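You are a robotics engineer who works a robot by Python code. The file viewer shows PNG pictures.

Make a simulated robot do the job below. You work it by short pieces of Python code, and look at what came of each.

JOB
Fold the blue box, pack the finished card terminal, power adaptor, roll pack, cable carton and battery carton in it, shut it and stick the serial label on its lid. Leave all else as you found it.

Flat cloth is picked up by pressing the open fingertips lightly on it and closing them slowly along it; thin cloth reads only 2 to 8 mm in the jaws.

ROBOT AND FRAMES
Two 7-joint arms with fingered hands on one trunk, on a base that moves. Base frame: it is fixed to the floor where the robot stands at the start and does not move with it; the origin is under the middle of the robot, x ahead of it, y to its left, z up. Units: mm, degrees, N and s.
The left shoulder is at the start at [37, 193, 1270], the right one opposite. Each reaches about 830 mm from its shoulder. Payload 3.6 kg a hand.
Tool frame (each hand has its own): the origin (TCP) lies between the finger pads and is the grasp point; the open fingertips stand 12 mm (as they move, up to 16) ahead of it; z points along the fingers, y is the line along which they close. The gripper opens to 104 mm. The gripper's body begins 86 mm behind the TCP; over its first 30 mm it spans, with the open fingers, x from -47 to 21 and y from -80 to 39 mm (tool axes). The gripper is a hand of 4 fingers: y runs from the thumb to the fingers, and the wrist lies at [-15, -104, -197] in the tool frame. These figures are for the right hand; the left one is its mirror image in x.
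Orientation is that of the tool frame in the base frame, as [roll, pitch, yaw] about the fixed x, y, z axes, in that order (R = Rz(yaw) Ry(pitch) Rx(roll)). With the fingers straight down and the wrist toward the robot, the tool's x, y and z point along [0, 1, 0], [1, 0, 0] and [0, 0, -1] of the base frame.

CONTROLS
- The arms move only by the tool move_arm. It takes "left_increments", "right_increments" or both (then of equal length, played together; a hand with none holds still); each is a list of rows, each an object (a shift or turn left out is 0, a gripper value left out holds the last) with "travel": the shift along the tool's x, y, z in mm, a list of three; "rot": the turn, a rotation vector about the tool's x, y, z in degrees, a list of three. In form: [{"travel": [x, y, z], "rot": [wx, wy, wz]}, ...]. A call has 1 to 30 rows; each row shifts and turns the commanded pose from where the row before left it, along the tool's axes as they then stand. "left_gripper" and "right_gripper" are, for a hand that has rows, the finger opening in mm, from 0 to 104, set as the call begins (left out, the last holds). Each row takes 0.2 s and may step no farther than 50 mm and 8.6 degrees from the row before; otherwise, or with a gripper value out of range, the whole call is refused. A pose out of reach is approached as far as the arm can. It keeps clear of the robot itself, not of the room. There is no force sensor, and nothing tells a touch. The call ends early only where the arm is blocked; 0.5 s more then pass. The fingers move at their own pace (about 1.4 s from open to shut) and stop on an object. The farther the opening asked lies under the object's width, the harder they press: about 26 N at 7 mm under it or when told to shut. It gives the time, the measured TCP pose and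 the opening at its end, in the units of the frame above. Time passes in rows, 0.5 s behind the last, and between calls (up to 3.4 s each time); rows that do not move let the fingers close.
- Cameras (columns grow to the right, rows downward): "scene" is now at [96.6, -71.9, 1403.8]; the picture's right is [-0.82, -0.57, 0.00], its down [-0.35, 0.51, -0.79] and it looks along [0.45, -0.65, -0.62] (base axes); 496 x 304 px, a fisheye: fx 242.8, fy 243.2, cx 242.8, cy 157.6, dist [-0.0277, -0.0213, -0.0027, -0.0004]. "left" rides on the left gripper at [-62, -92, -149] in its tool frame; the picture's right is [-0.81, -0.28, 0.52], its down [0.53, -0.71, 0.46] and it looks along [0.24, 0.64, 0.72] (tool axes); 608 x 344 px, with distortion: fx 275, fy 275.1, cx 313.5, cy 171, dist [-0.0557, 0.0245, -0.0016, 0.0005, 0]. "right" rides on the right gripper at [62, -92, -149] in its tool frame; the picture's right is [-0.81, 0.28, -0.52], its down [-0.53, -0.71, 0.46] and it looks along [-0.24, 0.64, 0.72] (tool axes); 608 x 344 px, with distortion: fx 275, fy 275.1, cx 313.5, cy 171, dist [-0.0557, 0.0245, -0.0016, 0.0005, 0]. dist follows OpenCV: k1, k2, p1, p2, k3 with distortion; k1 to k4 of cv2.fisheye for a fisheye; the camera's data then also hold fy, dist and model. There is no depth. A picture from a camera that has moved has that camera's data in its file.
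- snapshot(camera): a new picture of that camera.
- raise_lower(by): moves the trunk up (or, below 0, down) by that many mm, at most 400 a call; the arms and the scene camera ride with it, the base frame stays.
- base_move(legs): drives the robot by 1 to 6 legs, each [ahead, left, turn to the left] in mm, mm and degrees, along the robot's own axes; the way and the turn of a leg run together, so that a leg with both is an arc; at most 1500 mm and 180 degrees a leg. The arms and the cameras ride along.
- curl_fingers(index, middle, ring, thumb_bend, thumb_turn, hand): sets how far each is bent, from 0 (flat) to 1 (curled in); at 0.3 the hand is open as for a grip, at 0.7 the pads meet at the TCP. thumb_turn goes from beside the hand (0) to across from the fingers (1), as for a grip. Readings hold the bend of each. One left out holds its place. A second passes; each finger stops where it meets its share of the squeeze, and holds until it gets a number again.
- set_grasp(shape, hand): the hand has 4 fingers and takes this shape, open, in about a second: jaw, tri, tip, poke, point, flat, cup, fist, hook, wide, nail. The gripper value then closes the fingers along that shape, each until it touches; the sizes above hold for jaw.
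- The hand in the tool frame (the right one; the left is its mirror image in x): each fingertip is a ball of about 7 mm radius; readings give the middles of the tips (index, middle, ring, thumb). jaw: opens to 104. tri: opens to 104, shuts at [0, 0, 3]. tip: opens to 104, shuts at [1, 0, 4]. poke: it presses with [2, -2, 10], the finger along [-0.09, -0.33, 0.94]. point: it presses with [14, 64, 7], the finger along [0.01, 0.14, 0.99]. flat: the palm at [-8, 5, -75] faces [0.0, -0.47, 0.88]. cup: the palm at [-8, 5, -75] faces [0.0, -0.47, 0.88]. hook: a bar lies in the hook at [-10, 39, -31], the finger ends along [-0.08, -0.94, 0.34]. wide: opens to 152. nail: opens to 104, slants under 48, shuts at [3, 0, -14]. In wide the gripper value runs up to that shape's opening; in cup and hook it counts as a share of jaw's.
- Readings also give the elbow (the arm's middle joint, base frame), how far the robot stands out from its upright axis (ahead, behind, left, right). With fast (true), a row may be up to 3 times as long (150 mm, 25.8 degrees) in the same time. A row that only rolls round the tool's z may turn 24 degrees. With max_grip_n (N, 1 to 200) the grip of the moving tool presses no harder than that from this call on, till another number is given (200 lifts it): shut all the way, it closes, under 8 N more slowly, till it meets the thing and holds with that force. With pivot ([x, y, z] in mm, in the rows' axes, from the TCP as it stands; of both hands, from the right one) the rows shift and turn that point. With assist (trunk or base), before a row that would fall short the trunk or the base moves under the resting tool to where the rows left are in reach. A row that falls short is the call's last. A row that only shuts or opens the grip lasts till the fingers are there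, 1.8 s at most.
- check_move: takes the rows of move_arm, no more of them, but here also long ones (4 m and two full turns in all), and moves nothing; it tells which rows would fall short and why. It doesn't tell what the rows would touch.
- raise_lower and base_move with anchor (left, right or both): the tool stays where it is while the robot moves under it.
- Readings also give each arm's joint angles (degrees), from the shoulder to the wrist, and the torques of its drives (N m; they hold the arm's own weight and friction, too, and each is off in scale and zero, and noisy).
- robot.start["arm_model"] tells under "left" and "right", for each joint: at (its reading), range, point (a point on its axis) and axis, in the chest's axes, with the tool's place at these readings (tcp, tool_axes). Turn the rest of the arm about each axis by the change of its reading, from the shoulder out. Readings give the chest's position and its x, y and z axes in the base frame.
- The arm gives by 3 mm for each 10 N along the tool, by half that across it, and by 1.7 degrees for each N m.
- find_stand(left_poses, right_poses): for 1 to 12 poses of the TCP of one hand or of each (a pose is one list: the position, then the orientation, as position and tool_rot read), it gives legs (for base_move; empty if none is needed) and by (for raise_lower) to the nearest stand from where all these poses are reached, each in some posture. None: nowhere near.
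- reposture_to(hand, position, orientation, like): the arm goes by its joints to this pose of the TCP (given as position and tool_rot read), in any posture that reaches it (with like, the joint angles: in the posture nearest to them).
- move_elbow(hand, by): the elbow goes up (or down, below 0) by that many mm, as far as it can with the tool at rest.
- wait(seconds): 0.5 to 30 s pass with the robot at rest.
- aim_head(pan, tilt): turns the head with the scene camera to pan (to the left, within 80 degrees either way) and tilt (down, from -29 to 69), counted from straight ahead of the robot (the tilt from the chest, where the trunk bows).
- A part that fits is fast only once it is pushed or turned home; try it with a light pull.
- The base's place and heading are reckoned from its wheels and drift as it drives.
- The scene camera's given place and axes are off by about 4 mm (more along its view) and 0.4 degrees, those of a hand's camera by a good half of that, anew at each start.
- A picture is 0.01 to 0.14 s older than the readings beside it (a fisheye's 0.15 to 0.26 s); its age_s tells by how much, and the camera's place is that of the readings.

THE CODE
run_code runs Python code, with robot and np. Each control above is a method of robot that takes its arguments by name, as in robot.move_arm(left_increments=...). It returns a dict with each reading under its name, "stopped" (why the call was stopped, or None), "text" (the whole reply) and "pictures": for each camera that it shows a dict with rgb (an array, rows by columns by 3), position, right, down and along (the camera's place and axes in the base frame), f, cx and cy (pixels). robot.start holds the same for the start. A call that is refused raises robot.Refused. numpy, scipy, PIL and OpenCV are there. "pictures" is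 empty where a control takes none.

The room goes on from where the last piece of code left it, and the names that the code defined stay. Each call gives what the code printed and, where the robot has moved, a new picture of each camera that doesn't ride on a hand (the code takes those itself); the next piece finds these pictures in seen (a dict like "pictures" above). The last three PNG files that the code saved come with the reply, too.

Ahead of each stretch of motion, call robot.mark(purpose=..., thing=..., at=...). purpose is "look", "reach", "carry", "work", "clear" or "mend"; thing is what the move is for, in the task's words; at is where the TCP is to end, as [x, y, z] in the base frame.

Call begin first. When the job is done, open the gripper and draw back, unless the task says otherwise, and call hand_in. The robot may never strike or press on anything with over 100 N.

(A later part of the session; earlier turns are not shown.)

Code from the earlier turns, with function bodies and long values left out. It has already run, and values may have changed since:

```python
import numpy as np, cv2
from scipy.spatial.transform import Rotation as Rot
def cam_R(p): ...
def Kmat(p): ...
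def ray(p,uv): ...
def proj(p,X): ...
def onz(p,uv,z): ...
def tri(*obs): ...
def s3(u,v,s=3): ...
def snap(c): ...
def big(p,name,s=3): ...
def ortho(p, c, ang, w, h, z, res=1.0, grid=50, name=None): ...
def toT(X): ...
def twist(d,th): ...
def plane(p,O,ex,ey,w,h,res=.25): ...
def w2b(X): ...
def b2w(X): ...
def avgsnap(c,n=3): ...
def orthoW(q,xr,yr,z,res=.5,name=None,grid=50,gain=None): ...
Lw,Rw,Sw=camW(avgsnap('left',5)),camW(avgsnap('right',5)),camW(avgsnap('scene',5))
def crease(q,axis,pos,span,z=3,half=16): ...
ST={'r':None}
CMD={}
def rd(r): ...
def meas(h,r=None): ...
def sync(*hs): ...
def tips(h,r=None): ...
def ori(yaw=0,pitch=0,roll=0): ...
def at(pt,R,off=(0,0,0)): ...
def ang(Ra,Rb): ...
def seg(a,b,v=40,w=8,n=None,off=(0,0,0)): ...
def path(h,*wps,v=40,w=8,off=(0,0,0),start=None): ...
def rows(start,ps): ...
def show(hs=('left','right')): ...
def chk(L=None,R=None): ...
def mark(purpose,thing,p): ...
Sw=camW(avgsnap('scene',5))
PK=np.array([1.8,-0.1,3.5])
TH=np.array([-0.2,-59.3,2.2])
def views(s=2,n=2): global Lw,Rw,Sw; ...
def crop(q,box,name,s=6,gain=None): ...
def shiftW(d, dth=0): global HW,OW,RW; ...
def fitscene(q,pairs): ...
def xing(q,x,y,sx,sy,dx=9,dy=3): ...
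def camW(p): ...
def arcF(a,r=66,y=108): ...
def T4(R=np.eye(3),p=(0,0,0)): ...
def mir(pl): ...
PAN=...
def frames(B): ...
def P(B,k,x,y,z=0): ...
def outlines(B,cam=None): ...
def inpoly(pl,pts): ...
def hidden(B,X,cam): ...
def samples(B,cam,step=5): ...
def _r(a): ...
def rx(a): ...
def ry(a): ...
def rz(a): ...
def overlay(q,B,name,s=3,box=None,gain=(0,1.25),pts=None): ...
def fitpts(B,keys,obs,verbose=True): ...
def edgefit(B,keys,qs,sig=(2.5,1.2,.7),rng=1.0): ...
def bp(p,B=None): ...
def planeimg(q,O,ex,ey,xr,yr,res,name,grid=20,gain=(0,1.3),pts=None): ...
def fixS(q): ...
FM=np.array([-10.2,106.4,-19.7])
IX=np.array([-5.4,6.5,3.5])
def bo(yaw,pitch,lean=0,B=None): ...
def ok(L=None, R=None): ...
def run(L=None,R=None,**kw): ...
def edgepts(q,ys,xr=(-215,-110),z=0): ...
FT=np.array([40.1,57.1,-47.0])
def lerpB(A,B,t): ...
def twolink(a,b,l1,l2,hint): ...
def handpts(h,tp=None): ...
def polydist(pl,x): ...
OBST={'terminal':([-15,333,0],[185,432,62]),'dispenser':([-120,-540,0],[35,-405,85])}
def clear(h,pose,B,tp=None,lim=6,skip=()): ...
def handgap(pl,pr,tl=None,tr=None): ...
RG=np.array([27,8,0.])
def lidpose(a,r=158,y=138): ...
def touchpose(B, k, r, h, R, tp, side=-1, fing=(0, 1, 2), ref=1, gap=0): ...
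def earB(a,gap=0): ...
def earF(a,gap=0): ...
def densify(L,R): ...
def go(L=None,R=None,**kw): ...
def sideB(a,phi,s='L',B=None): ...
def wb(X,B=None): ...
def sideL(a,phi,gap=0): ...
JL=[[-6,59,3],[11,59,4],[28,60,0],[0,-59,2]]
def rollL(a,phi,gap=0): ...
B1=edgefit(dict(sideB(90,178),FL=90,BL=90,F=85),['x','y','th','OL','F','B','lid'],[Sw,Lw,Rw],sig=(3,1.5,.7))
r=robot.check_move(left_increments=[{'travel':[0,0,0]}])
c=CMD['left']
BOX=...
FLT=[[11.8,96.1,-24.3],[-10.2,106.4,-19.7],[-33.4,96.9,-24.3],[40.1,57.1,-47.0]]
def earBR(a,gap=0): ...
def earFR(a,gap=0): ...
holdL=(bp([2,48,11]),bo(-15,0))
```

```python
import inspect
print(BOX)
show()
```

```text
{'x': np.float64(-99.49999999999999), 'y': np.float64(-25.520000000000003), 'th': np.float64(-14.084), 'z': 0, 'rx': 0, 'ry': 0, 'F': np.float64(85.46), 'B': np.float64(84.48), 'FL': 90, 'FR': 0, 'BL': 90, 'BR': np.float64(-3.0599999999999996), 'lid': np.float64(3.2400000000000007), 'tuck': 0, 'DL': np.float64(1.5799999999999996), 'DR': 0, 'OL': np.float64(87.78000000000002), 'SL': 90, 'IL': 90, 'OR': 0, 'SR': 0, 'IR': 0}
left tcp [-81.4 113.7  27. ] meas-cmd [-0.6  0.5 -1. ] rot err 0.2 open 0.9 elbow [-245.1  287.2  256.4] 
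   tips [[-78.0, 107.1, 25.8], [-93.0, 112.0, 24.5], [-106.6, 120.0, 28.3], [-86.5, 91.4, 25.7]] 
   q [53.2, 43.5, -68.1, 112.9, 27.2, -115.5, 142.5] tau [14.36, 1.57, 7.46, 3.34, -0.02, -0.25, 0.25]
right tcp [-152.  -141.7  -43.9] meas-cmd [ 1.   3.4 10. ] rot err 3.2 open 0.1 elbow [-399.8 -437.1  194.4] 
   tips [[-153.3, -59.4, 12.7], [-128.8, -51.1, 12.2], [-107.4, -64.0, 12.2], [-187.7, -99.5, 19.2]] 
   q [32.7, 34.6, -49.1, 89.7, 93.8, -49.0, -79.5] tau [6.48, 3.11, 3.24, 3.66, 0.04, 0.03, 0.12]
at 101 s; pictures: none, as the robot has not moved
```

```python
print(PAN); print(OBST); print(FLT,JL,FM,FT,TH,IX,PK,RG)
views(2)
overlay(Sw,BOX,'a.png',3)
```

```text
{'base': (None, None, 0, [(-86.5, -133), (86.5, -133), (86.5, 133), (-86.5, 133)]), 'F': ('base', (-86.5, 0), 180, [(0, -130), (81.5, -130), (81.5, 130), (0, 130)]), 'B': ('base', (86.5, 0), 0, [(0, -130), (81.5, -130), (81.5, 130), (0, 130)]), 'FL': ('F', (0, -130), -90, [(0, 3), (80, 3), (82.5, 6), (82.5, 64), (60, 75), (0, 79)]), 'FR': ('F', (0, 130), 90, [(0, -79), (60, -75), (82.5, -64), (82.5, -6), (80, -3), (0, -3)]), 'BL': ('B', (0, 130), 90, [(0, -79), (60, -75), (82.5, -64), (82.5, -6), (80, -3), (0, -3)]), 'BR': ('B', (0, -130), -90, [(0, 3), (80, 3), (82.5, 6), (82.5, 64), (60, 75), (0, 79)]), 'lid': ('B', (81.5, 0), 0, [(0, -123), (170, -123), (170, 123), (0, 123)]), 'tuck': ('lid', (170, 0), 0, [(0, -118), (62, -118), (73, -113), (77, -103), (77, 103), (73, 113), (62, 118), (0, 118)]), 'DL': ('lid', (0, 123), 90, [(0, -163), (72, -138), (72, -75), (52, -42), (32, -16), (15, -4), (0, -2)]), 'DR': ('lid', (0, -123), -90, [(0, 2), (15, 4), (32, 16), (52, 42), (72, 75), (72, 138), (0, 163)]), 'OL': ('base', (0, 133), 90, [(0, -87.5), (81, -87.5), (81, 87.5), (0, 87.5)]), 'SL': ('OL', (81, 0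), 0, [(0, -84), (7, -84), (7, 84), (0, 84)]), 'IL': ('SL', (7, 0), 0, [(0, -84), (79, -81), (79, 81), (0, 84)]), 'OR': ('base', (0, -133), -90, [(0, -87.5), (81, -87.5), (81, 87.5), (0, 87.5)]), 'SR': ('OR', (81, 0), 0, [(0, -84), (7, -84), (7, 84), (0, 84)]), 'IR': ('SR', (7, 0), 0, [(0, -84), (79, -81), (79, 81), (0, 84)])}
{'terminal': ([-15, 333, 0], [185, 432, 62]), 'dispenser': ([-120, -540, 0], [35, -405, 85])}
[[11.8, 96.1, -24.3], [-10.2, 106.4, -19.7], [-33.4, 96.9, -24.3], [40.1, 57.1, -47.0]] [[-6, 59, 3], [11, 59, 4], [28, 60, 0], [0, -59, 2]] [-10.2 106.4 -19.7] [ 40.1  57.1 -47. ] [ -0.2 -59.3   2.2] [-5.4  6.5  3.5] [ 1.8 -0.1  3.5] [27.  8.  0.]
at 101 s; pictures: b.png, c.png, a.png
```

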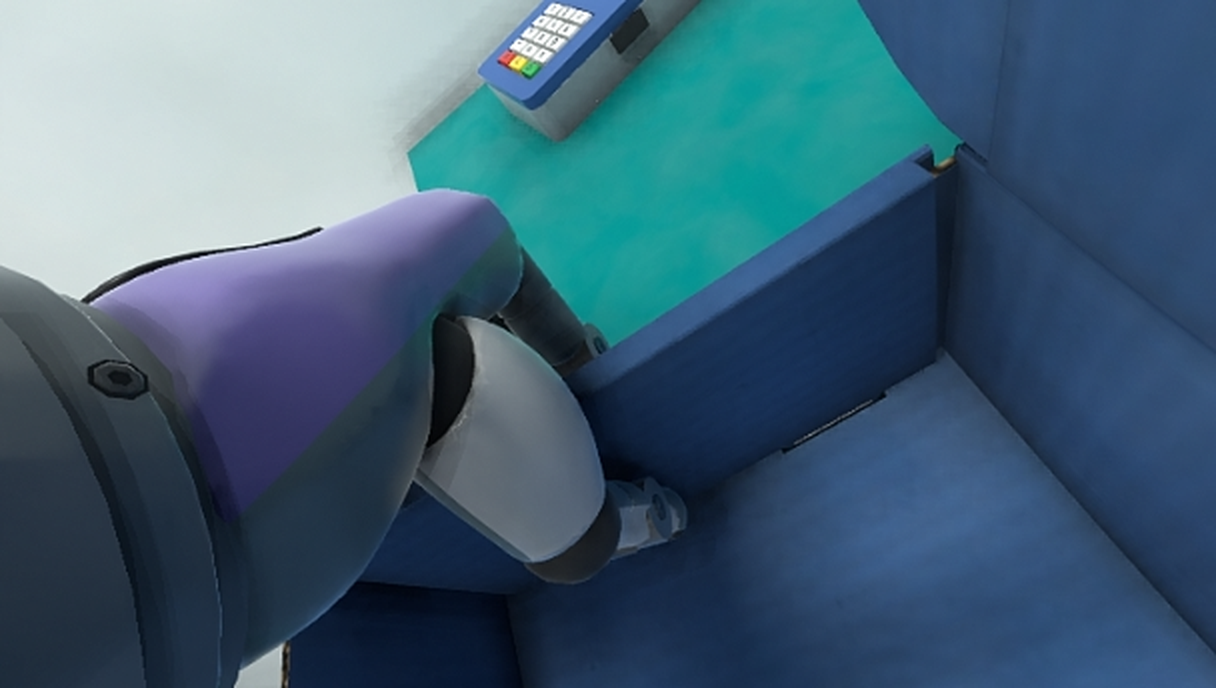

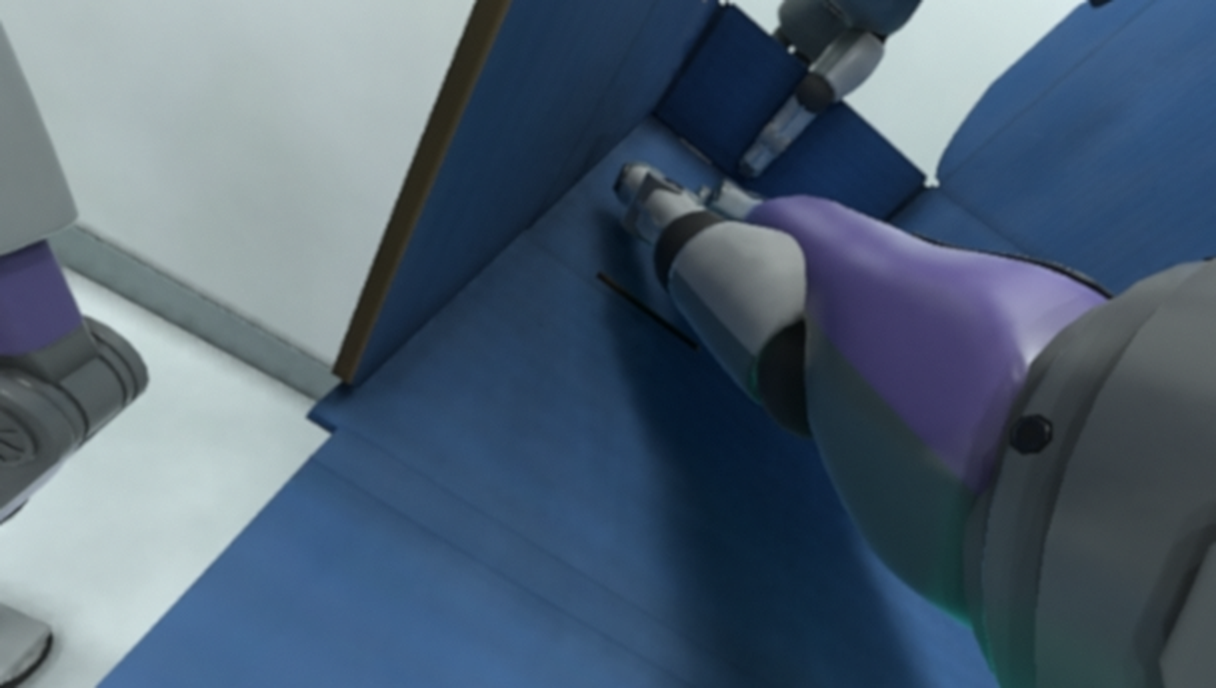

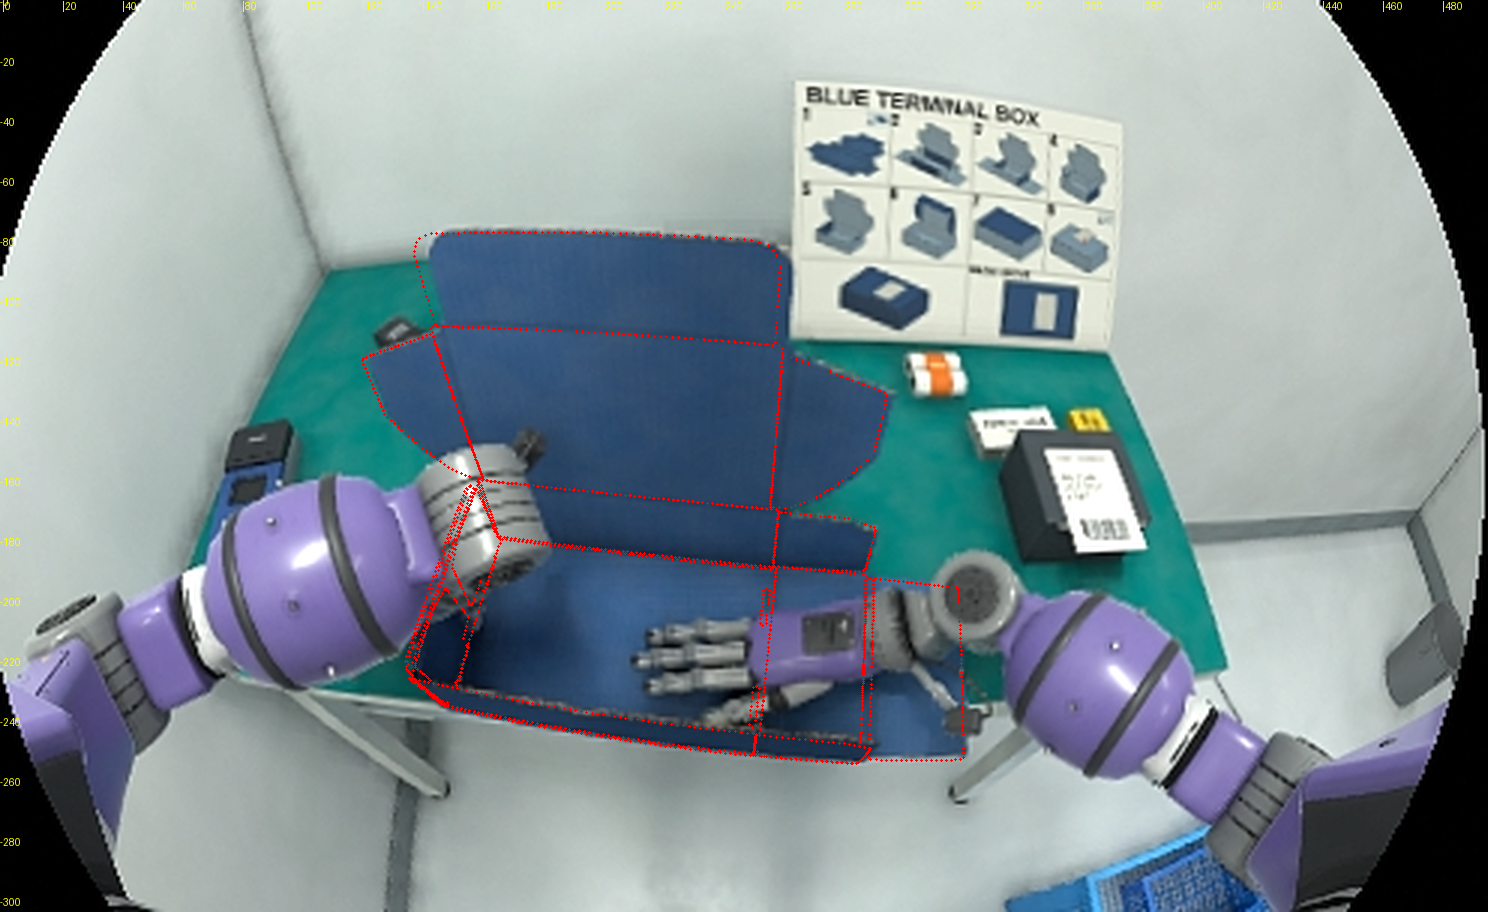

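```python
p,R=CMD['left']
mark('clear','left side wall of the blue box',p+[0,0,30])
L=[(p,R)]*2+[(p+[0,0,6],R),(p+[0,0,16],R),(p+[0,0,30],R)]
run(L=L,lg=70)
views(2)
B2=edgefit(BOX,['x','y','th','OL','F','B'],[Sw,Lw,Rw])
overlay(Lw,B2,'b.png',2)
overlay(Rw,B2,'c.png',2)
```

```text
left tcp [-83.1 114.6  57.8] meas-cmd [-2.3  1.4 -0.2] rot err 0.1 open 69.9 elbow [-219.3  294.6  297. ] 
   tips [[-67.2, 154.0, 53.2], [-84.2, 157.5, 51.8], [-99.8, 161.5, 55.8], [-93.6, 72.3, 55.8]] 
   q [64.9, 47.0, -78.2, 117.4, 37.6, -115.4, 149.7] tau [14.05, 1.94, 7.33, 1.97, -0.08, -0.55, 0.24]
{'x': -102.3, 'y': -30.5, 'th': -12.9, 'OL': 88.8, 'F': 85.5, 'B': 84.8}
at 104 s; pictures: scene, a.png, b.png, c.png
```

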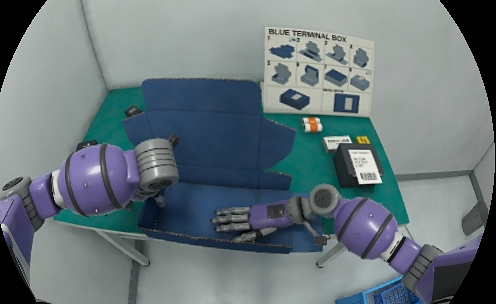

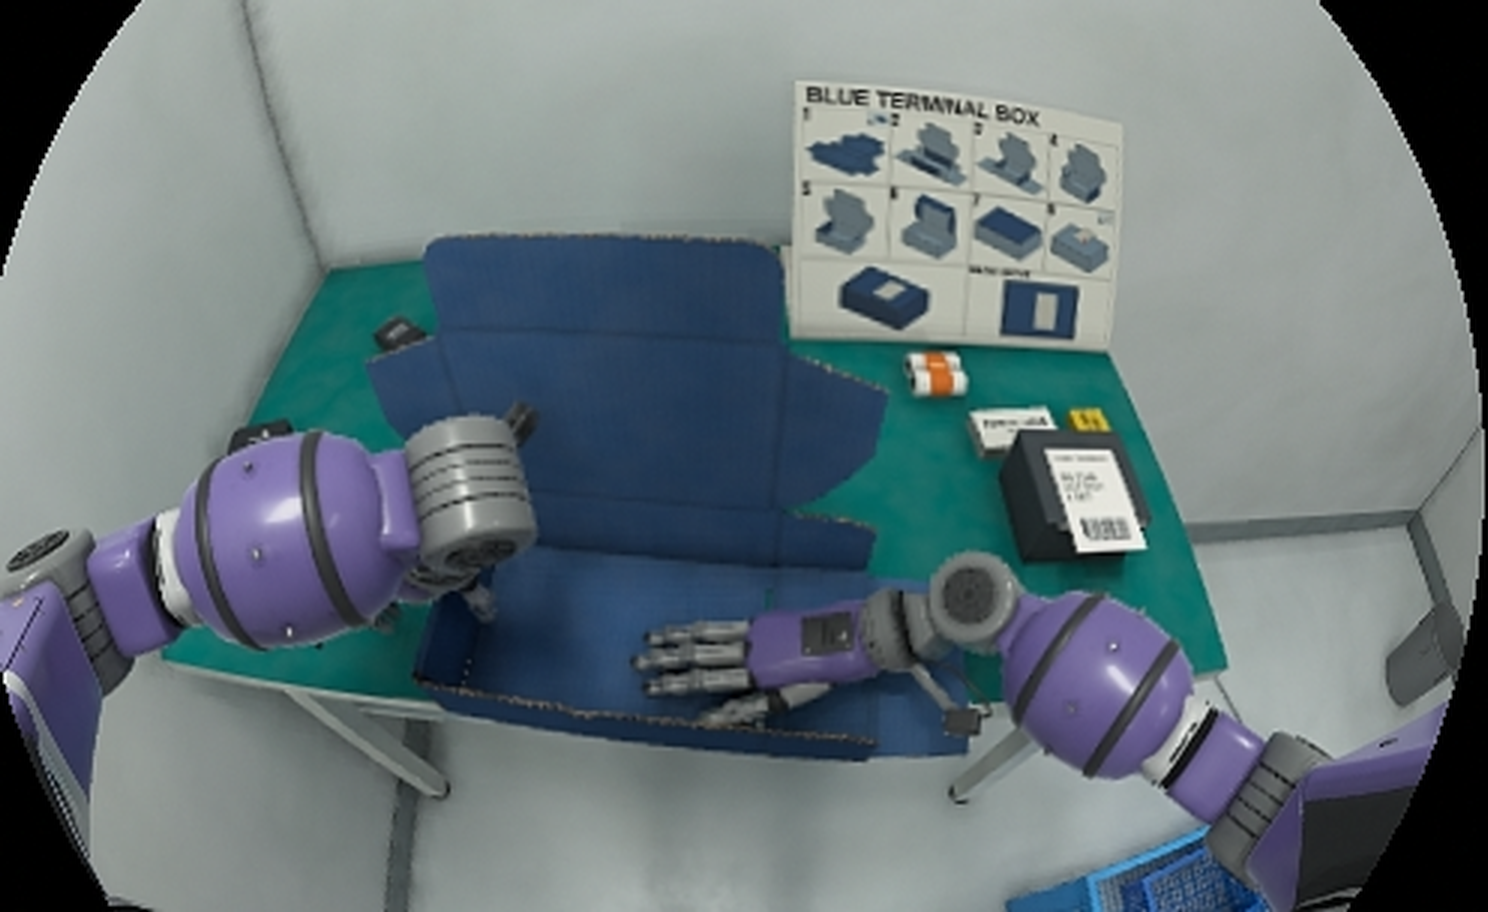

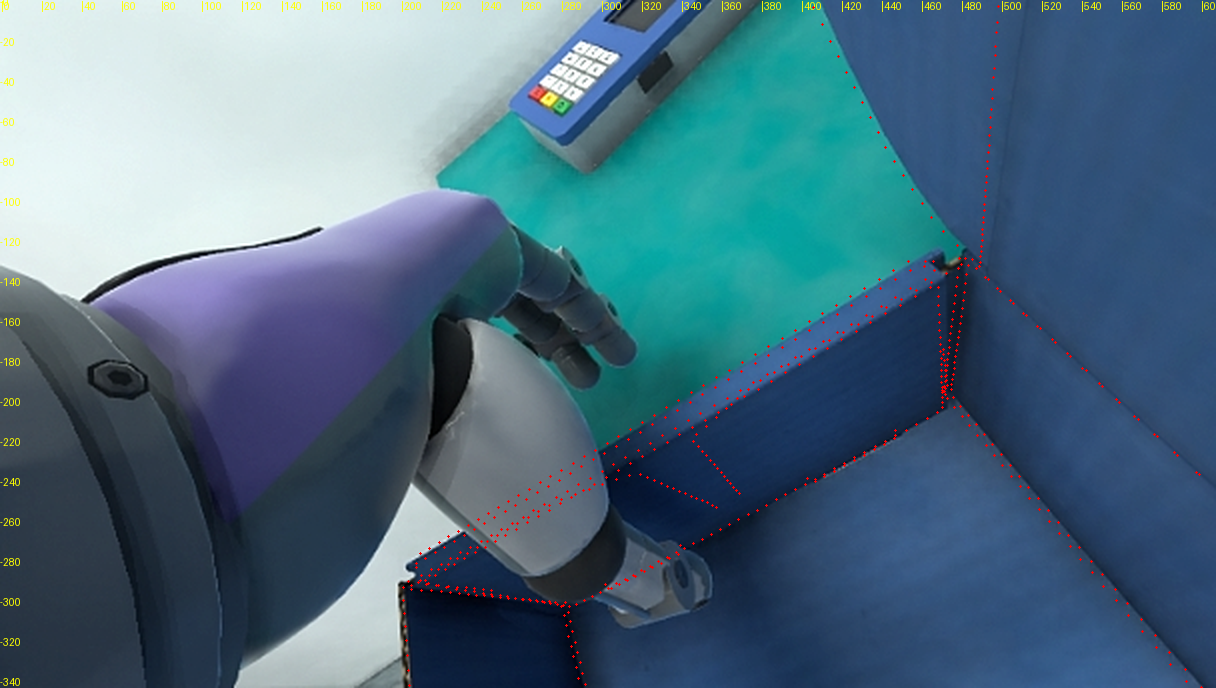

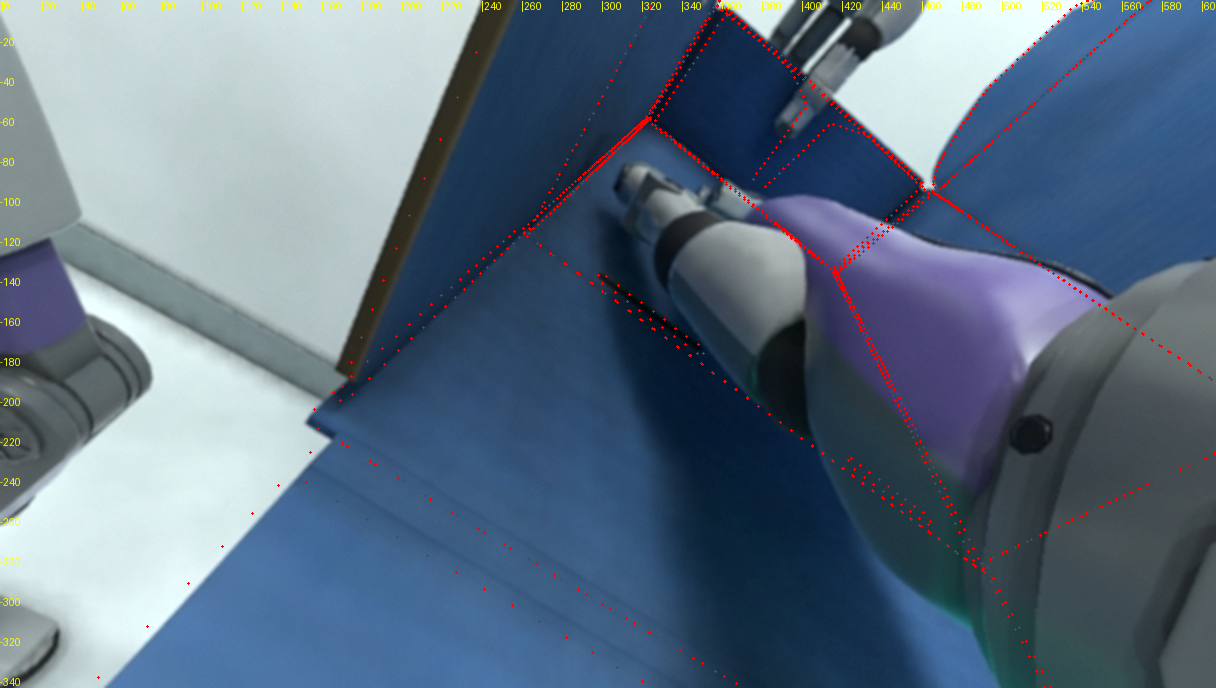

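```python
BOX.update(B2)
def earBR(a,gap=0):
    yaw=np.interp(a,[0,45,90,135],[102,92,78,62]); pitch=np.interp(a,[0,135],[-2,-15])
    return touchpose(dict(BOX,BR=a),'BR',np.interp(a,[0,45,90,135],[55,48,56,58]),44,bo(yaw,pitch,0),FLT,ref=0 if a<0 else 1,gap=gap)
def earFR(a,gap=0):
    yaw=np.interp(a,[0,45,90,135],[72,84,96,108]); pitch=np.interp(a,[0,135],[-4,-18])
    return touchpose(dict(BOX,FR=a),'FR',np.interp(a,[0,45,90,135],[53,47,54,56]),-46,bo(yaw,pitch,0),FLT,ref=1,gap=gap)
def inpanel(B,k,pose,tp):
    T=frames(B)[k]; X=pose[0]+np.array(tp)@pose[1].T; return ((X-T[:3,3])@T[:3,:3]).round(0).tolist()
holdL=(bp([2,48,11]),bo(-15,0))
print('hold',clear('left',holdL,BOX,JL,lim=12))
for a in (0,20,45,70,90,110,135):
    q=earBR(a); print('BR',a,wb(q[0]).round(),inpanel(dict(BOX,BR=a),'BR',q,FLT),clear('right',q,dict(BOX,BR=a),FLT),handgap(holdL,q,JL,FLT))
for a in (0,20,45,70,90,110,135):
    q=earFR(a); print('FR',a,wb(q[0]).round(),inpanel(dict(BOX,FR=a),'FR',q,FLT),clear('right',q,dict(BOX,FR=a,BR=88),FLT),handgap(holdL,q,JL,FLT))
print(wb(tips('right')),wb(meas('right')[0]))
```

```text
hold {'index2/base': 9, 'indexT/base': -2, 'indexT/table': 1, 'middle2/base': 8, 'middle2/table': 11, 'middleT/base': -3, 'middleT/table': 0, 'ring2/base': 12, 'ringT/B': 12, 'ringT/base': 1, 'ringT/table': 4, 'thumbT/base': -1, 'thumbT/table': 2}
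BR 0 [ 131. -292.   27.] [[69.0, 47.0, -8.0], [55.0, 44.0, -28.0], [59.0, 51.0, -52.0], [113.0, 69.0, 13.0]] {'index2/BR': 0, 'indexT/BR': 0} (207, np.str_('index2'), np.str_('middleT'))
BR 20 [  99. -295.   33.] [[71.0, 47.0, -8.0], [52.0, 44.0, -24.0], [49.0, 51.0, -48.0], [118.0, 70.0, 1.0]] {'index2/BR': 2, 'indexT/BR': 0} (203, np.str_('index2'), np.str_('middleT'))
BR 45 [  62. -284.   39.] [[71.0, 48.0, -9.0], [48.0, 44.0, -17.0], [38.0, 52.0, -39.0], [118.0, 72.0, -14.0]] {'index2/BR': 4, 'indexT/BR': 0} (189, np.str_('index2'), np.str_('middleT'))
BR 70 [  24. -264.   46.] [[77.0, 48.0, -8.0], [52.0, 44.0, -10.0], [36.0, 52.0, -27.0], [120.0, 73.0, -27.0]] {'index2/BR': 5, 'indexT/BR': 0, 'middleT/BR': 1} (169, np.str_('index1'), np.str_('middleT'))
BR 90 [   2. -242.   51.] [[80.0, 48.0, -13.0], [56.0, 44.0, -8.0], [36.0, 52.0, -22.0], [117.0, 74.0, -40.0]] {'indexT/BR': 4, 'middleT/BR': 0} (151, np.str_('index1'), np.str_('middleT'))
BR 110 [ -11. -217.   54.] [[79.0, 49.0, -18.0], [57.0, 44.0, -9.0], [34.0, 52.0, -17.0], [109.0, 76.0, -53.0]] {'middleT/BR': 0} (131, np.str_('index1'), np.str_('middleT'))
BR 135 [ -16. -185.   58.] [[77.0, 49.0, -24.0], [58.0, 44.0, -9.0], [34.0, 52.0, -10.0], [97.0, 77.0, -64.0]] {'middleT/BR': 0, 'ringT/BR': 1} (107, np.str_('index1'), np.str_('middleT'))
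FR 0 [-161. -282.   33.] [[56.0, -53.0, -52.0], [53.0, -46.0, -28.0], [69.0, -50.0, -8.0], [82.0, -81.0, -88.0]] {'ring2/FR': 2, 'ringT/FR': 0} (203, np.str_('cam'), np.str_('middleT'))
FR 20 [-129. -288.   39.] [[47.0, -53.0, -47.0], [50.0, -46.0, -24.0], [71.0, -50.0, -8.0], [63.0, -83.0, -88.0]] {'ring2/FR': 4, 'ringT/FR': 0} (204, np.str_('cam'), np.str_('middleT'))
FR 45 [ -90. -281.   46.] [[36.0, -54.0, -37.0], [47.0, -46.0, -17.0], [71.0, -50.0, -9.0], [38.0, -85.0, -81.0]] {'ring2/FR': 6, 'ringT/FR': 0} (197, np.str_('cam'), np.str_('middleT'))
FR 70 [ -54. -264.   52.] [[34.0, -54.0, -25.0], [51.0, -46.0, -9.0], [76.0, -51.0, -9.0], [22.0, -86.0, -66.0]] {'middleT/FR': 0, 'ringT/FR': 0} (181, np.str_('palm'), np.str_('middleT'))
FR 90 [ -35. -247.   57.] [[34.0, -54.0, -20.0], [54.0, -46.0, -9.0], [78.0, -51.0, -14.0], [11.0, -87.0, -55.0]] {'middleT/FR': 0, 'ringT/FR': 6} (161, np.str_('palm'), np.str_('ringT'))
FR 110 [ -25. -227.   61.] [[32.0, -55.0, -14.0], [55.0, -46.0, -9.0], [77.0, -51.0, -20.0], [2.0, -89.0, -42.0]] {'indexT/FR': 6, 'middleT/FR': 0} (139, np.str_('palm'), np.str_('ringT'))
FR 135 [ -20. -203.   65.] [[33.0, -55.0, -9.0], [56.0, -46.0, -11.0], [74.0, -51.0, -28.0], [-4.0, -90.0, -24.0]] {'index2/FR': 5, 'indexT/FR': 0, 'middleT/FR': 2} (118, np.str_('palm'), np.str_('ringT'))
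[[-42.7 -36.6  10. ]
 [-20.8 -23.3   7.9]
 [  3.1 -30.9   9.3]
 [-67.1 -83.4  16.9]] [ -23.1 -117.   -46.1]
at 104 s; pictures: none, as the robot has not moved
```

```python
def dvec(v): return rz(BOX['th'])@np.array(v,float)
def sh(pose,v): return (pose[0]+dvec(v),pose[1])
def scan(h,Pp,B,tp,lim=6,skip=()):
    for i,q in enumerate(Pp):
        c=clear(h,q,B,tp,lim,skip)
        if c: print(h,i,wb(q[0]).round(),{str(k):v for k,v in c.items()})
p,R=CMD['left']
Lp=path('left',(p+[0,0,42]+dvec([0,-8,0]),bo(86,-2,1)),(bp([0,75,108]),bo(45,0,1)),(bp([0,50,84]),bo(5,0)),(bp([2,48,40]),holdL[1]),sh(holdL,[0,0,4])+(20,),sh(holdL,[0,0,-5])+(6,),v=40,w=8.4)
Lp=[x for x in Lp]
scan('left',Lp,BOX,JL)
pr,Rr=meas('right')
e0=earBR(0,10)
Rp=path('right',(pr+[0,0,30]+dvec([0,-15,0]),Rr),(bp([20,-290,12]),bo(98,4,0)),(bp([62,-330,24]),bo(101,0,0)),sh(e0,[-12,-36,0]),sh(e0,[0,-15,0]),e0,v=42)
scan('right',Rp,BOX,FLT)
print(len(Lp),len(Rp))
n=len(Lp)-len(Rp)
print([handgap(a,b,JL,FLT)[0] for a,b in zip(Lp,Rp+[Rp[-1]]*n)])
print(ok(Lp,Rp))
```

```text
left 16 [ 2. 48. 15.] {'indexT/base': 2, 'indexT/table': 5, 'middleT/base': 1, 'middleT/table': 4, 'ringT/base': 5, 'thumbT/base': 3}
left 17 [ 2. 48. 10.] {'indexT/base': -2, 'indexT/table': 0, 'middleT/base': -4, 'middleT/table': 0, 'ringT/base': 0, 'ringT/table': 4, 'thumbT/base': -2, 'thumbT/table': 2}
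left 18 [ 2. 48.  6.] {'index2/base': 4, 'indexT/base': -7, 'indexT/table': -4, 'middle2/base': 3, 'middleT/base': -8, 'middleT/table': -5, 'ringT/base': -4, 'ringT/table': -1, 'thumbT/base': -6, 'thumbT/table': -3}
right 7 [  95. -329.   25.] {'middleT/BR': 6}
right 9 [ 141. -307.   26.] {'indexT/BR': 6}
right 10 [ 141. -292.   26.] {'index2/BR': 6}
19 11
[113, 150, 175, 202, 232, 248, 266, 280, 297, 275, 247, 233, 224, 216, 210, 209, 210, 210, 211]
True
at 104 s; pictures: scene
```

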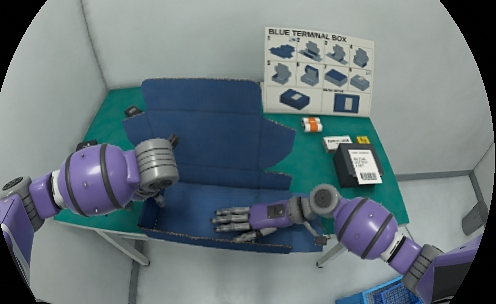

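```python
Rp=[CMD['right']]*2+path('right',(pr+[0,0,30]+dvec([0,-15,0]),Rr),(bp([20,-295,12]),bo(98,4,0)),(bp([66,-340,24]),bo(101,0,0)),sh(e0,[-10,-44,0]),sh(e0,[2,-18,0]),e0,v=30)
scan('right',Rp[2:],BOX,FLT); print(len(Rp))
mark('reach','back right ear of the blue box',e0[0])
run(Lp,Rp,lg=104)
views(2)
B2=edgefit(BOX,['x','y','th','F','B','BR','FR'],[Sw,Lw,Rw])
overlay(Sw,B2,'a.png',3);overlay(Lw,B2,'b.png',2);overlay(Rw,B2,'c.png',2)
```

```text
right 15 [ 141. -292.   26.] {'index2/BR': 6}
18
left tcp [-88.2  16.8  12.6] meas-cmd [1.4 1.  6.6] rot err 1.7 open 103.7 elbow [-209.9  325.9  358.8] 
   tips [[-38.8, -16.0, 10.5], [-31.9, 0.1, 10.1], [-22.9, 14.0, 13.3], [-140.8, 43.7, 9.7]] 
   q [83.7, 54.1, -116.0, 121.3, 6.6, -50.3, 85.9] tau [7.26, 0.97, 3.94, 0.76, 0.9, 0.07, 0.23]
right tcp [ -27.7 -344.7   25. ] meas-cmd [ 2.3  1.7 -0.8] rot err 2.6 open 0.1 elbow [-296.6 -460.9  272.4] 
   tips [[-39.0, -248.9, 51.1], [-15.8, -239.0, 45.7], [7.1, -248.0, 49.9], [-67.9, -288.3, 72.1]] 
   q [61.0, 36.4, -47.4, 61.9, 92.0, -79.5, -88.9] tau [13.49, 4.47, 4.89, 2.97, 0.53, -0.05, 0.12]
{'x': -102.6, 'y': -29.7, 'th': -13.3, 'F': 75.2, 'B': 85.5, 'BR': 1.7, 'FR': 2.2}
at 109 s; pictures: scene, a.png, b.png, c.png
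```

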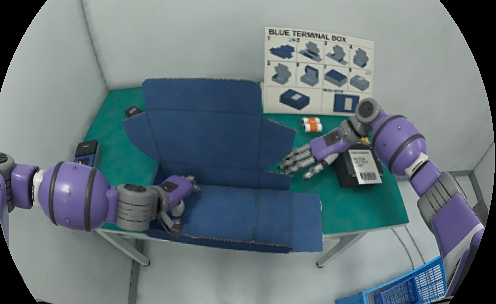

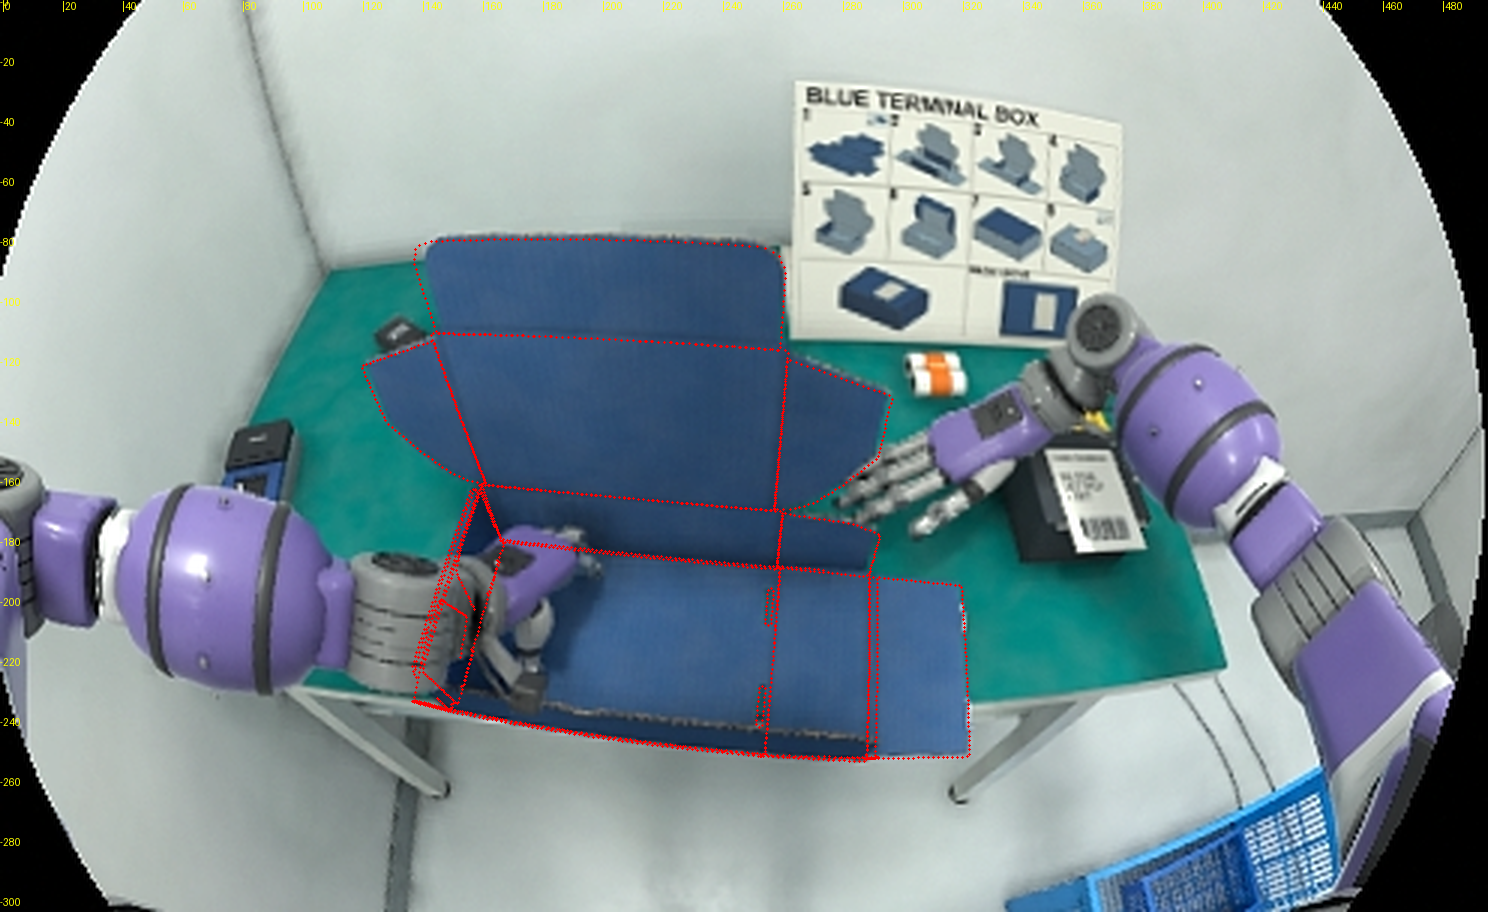

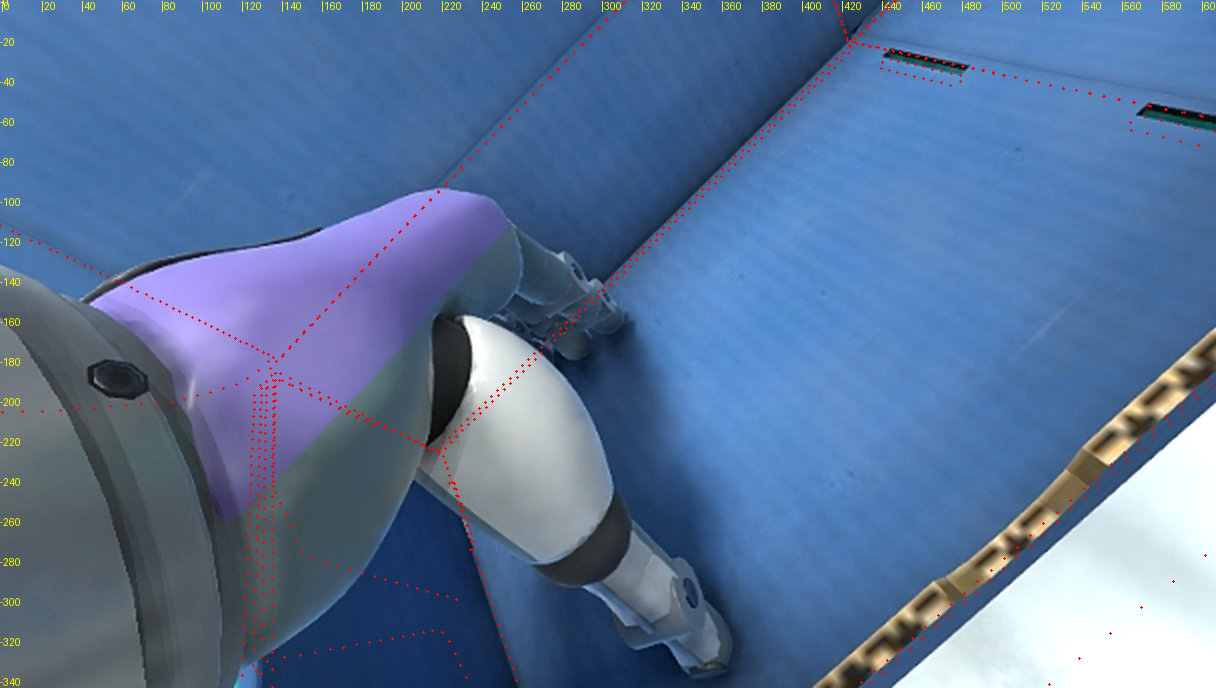

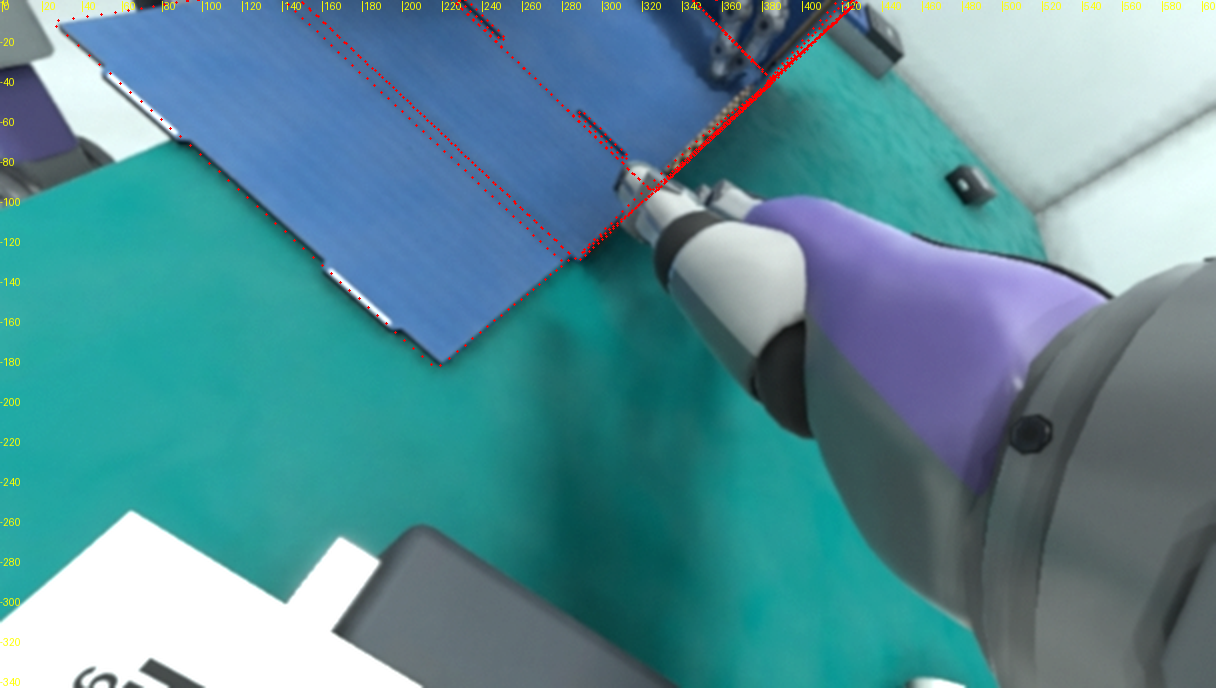

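```python
BOX.update(x=-102.5,y=-30,th=-13.1,F=85.5,B=85.3,BR=0,FR=0)
p,R=meas('right'); print(Rot.from_matrix(R@CMD['right'][1].T).as_rotvec(degrees=True))
print([j['range'] for j in robot.start['arm_model']['right']['joints']] if 'joints' in robot.start['arm_model']['right'] else robot.start['arm_model']['right'])
print(ST['r']['text'][:1500])
r=rd(robot.wait(0.5)) if False else None
print(clear('right',meas('right'),BOX,None,25))
```

```text
[ 2.6 -0.2  0.2]
{'at': [9.2, 63.36, 38.92, 113.61, 69.47, -89.89, 5.73], 'range': [[-66.0, 170.0], [-23.0, 147.0], [-147.0, 147.0], [2.0, 144.0], [-164.0, 164.0], [-115.0, 115.0], [-172.0, 172.0]], 'point': [[20.0, -124.6, 0.0], [20.0, -192.6, 0.0], [26.7, -276.3, -41.4], [62.1, -479.7, -118.3], [126.6, -497.7, -48.6], [242.7, -478.1, 107.9], [286.9, -478.1, 75.3]], 'axis': [[0.0, -1.0, 0.0], [-0.9871, 0.0, -0.1598], [0.0717, -0.8938, -0.4426], [-0.7313, -0.3488, 0.5861], [0.5928, 0.0998, 0.7992], [0.0593, -0.995, 0.0803], [0.8043, 0.0, -0.5942]], 'slides': [False, False, False, False, False, False, False], 'tcp': [399.0, -463.1, -51.4], 'tool_axes': [[0.0, 1.0, 0.0], [0.9586, 0.0, 0.2848], [0.2848, 0.0, -0.9586]]}
clock: 109.2
left_position: [502.8, -581.8, 833.0]
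left_tool_rot: [178.3, -0.3, 23.9]
left_opening: 103.7
left_shape: jaw
left_bend: [0.3, 0.31, 0.3, 0.3, 0.97]
left_fingertips: [[-6.0, 58.9, 3.8], [11.5, 57.5, 4.3], [28.0, 59.1, 1.2], [-0.7, -59.1, 1.1]]
left_joint angles: [83.7, 54.1, -116.0, 121.3, 6.6, -50.3, 85.9]
left_joint torques: [7.26, 0.97, 3.94, 0.76, 0.9, 0.07, 0.23]
left_elbow: [598.9, -263.8, 1179.2]
right_position: [326.3, -903.0, 845.4]
right_tool_rot: [179.4, 0.2, 141.0]
right_opening: 0.1
right_shape: flat
right_bend: [0.0, 0.0, 0.0, 0.7, 0.0]
right_fingertips: [[12.4, 95.9, -25.1], [-10.6, 106.0, -19.6], [-33.7, 97.3, -23.8], [40.8, 56.4, -46.7]]
right_joint angles: [61.0, 36.4, -47.4, 61.9, 92.0, -79.5, -88.9]
right_joint torques: [13.49, 4.47, 4.89, 2.97, 0.53, -0.05, 0.12]
right_elbow: [43.2, -827.6, 1092.8]
left joints allow a turn about the tool's z of: [50.0, -120.0]
right joints allow a turn about the tool's z of: [280.0, -90.0]
trunk travel left (down, up): [-492.0, 44.0]
robot x, y, heading: [135.8, -410.3, -45.7]
stands out: [557.0, 260.0, 502.0, 439.0]
chest position: [147.7, -418.6, 1274.9]
chest axes: [[0.6687, -0.6866, -0.2853], [0.7163, 0.6978, -0.0001], [0.1992, -0.2043, 0.9584]]
head pan, tilt: [0.0, 52.0]
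{'index1/BR': 25, 'index2/BR': 13, 'indexT/BR': 12, 'thumbT/BR': 23}
at 109 s; pictures: none, as the robot has not moved
```

```python
Rp=[earBR(a) for a in (0,12,26,40,54,68,82,96,108,120,130,137,137)]
Rb=[earBR(a,g) for a,g in ((122,2),(104,5),(88,8))]
mark('work','back right ear of the blue box',Rp[-1][0])
run(R=Rp)
views(2)
B2=edgefit(dict(BOX,BR=135),['x','y','th','B','BR'],[Sw,Lw,Rw])
overlay(Sw,B2,'a.png',3);overlay(Lw,B2,'b.png',2);overlay(Rw,B2,'c.png',2)
```

```text
right tcp [-156.6 -207.2   62.8] meas-cmd [ 2.3 -1.6  5.2] rot err 2.7 open 95.8 elbow [-365.4 -480.7  238. ] 
   tips [[-100.8, -125.2, 65.4], [-78.7, -131.9, 57.7], [-67.2, -152.5, 63.1], [-144.2, -131.7, 96.9]] 
   q [44.6, 42.8, -52.2, 122.7, 48.5, -76.9, 4.2] tau [9.15, 3.52, 5.44, 3.95, -0.1, 1.02, 0.05]
{'x': -101.3, 'y': -29.0, 'th': -13.2, 'B': 85.1, 'BR': 137.0}
at 116 s; pictures: scene, a.png, b.png, c.png
```

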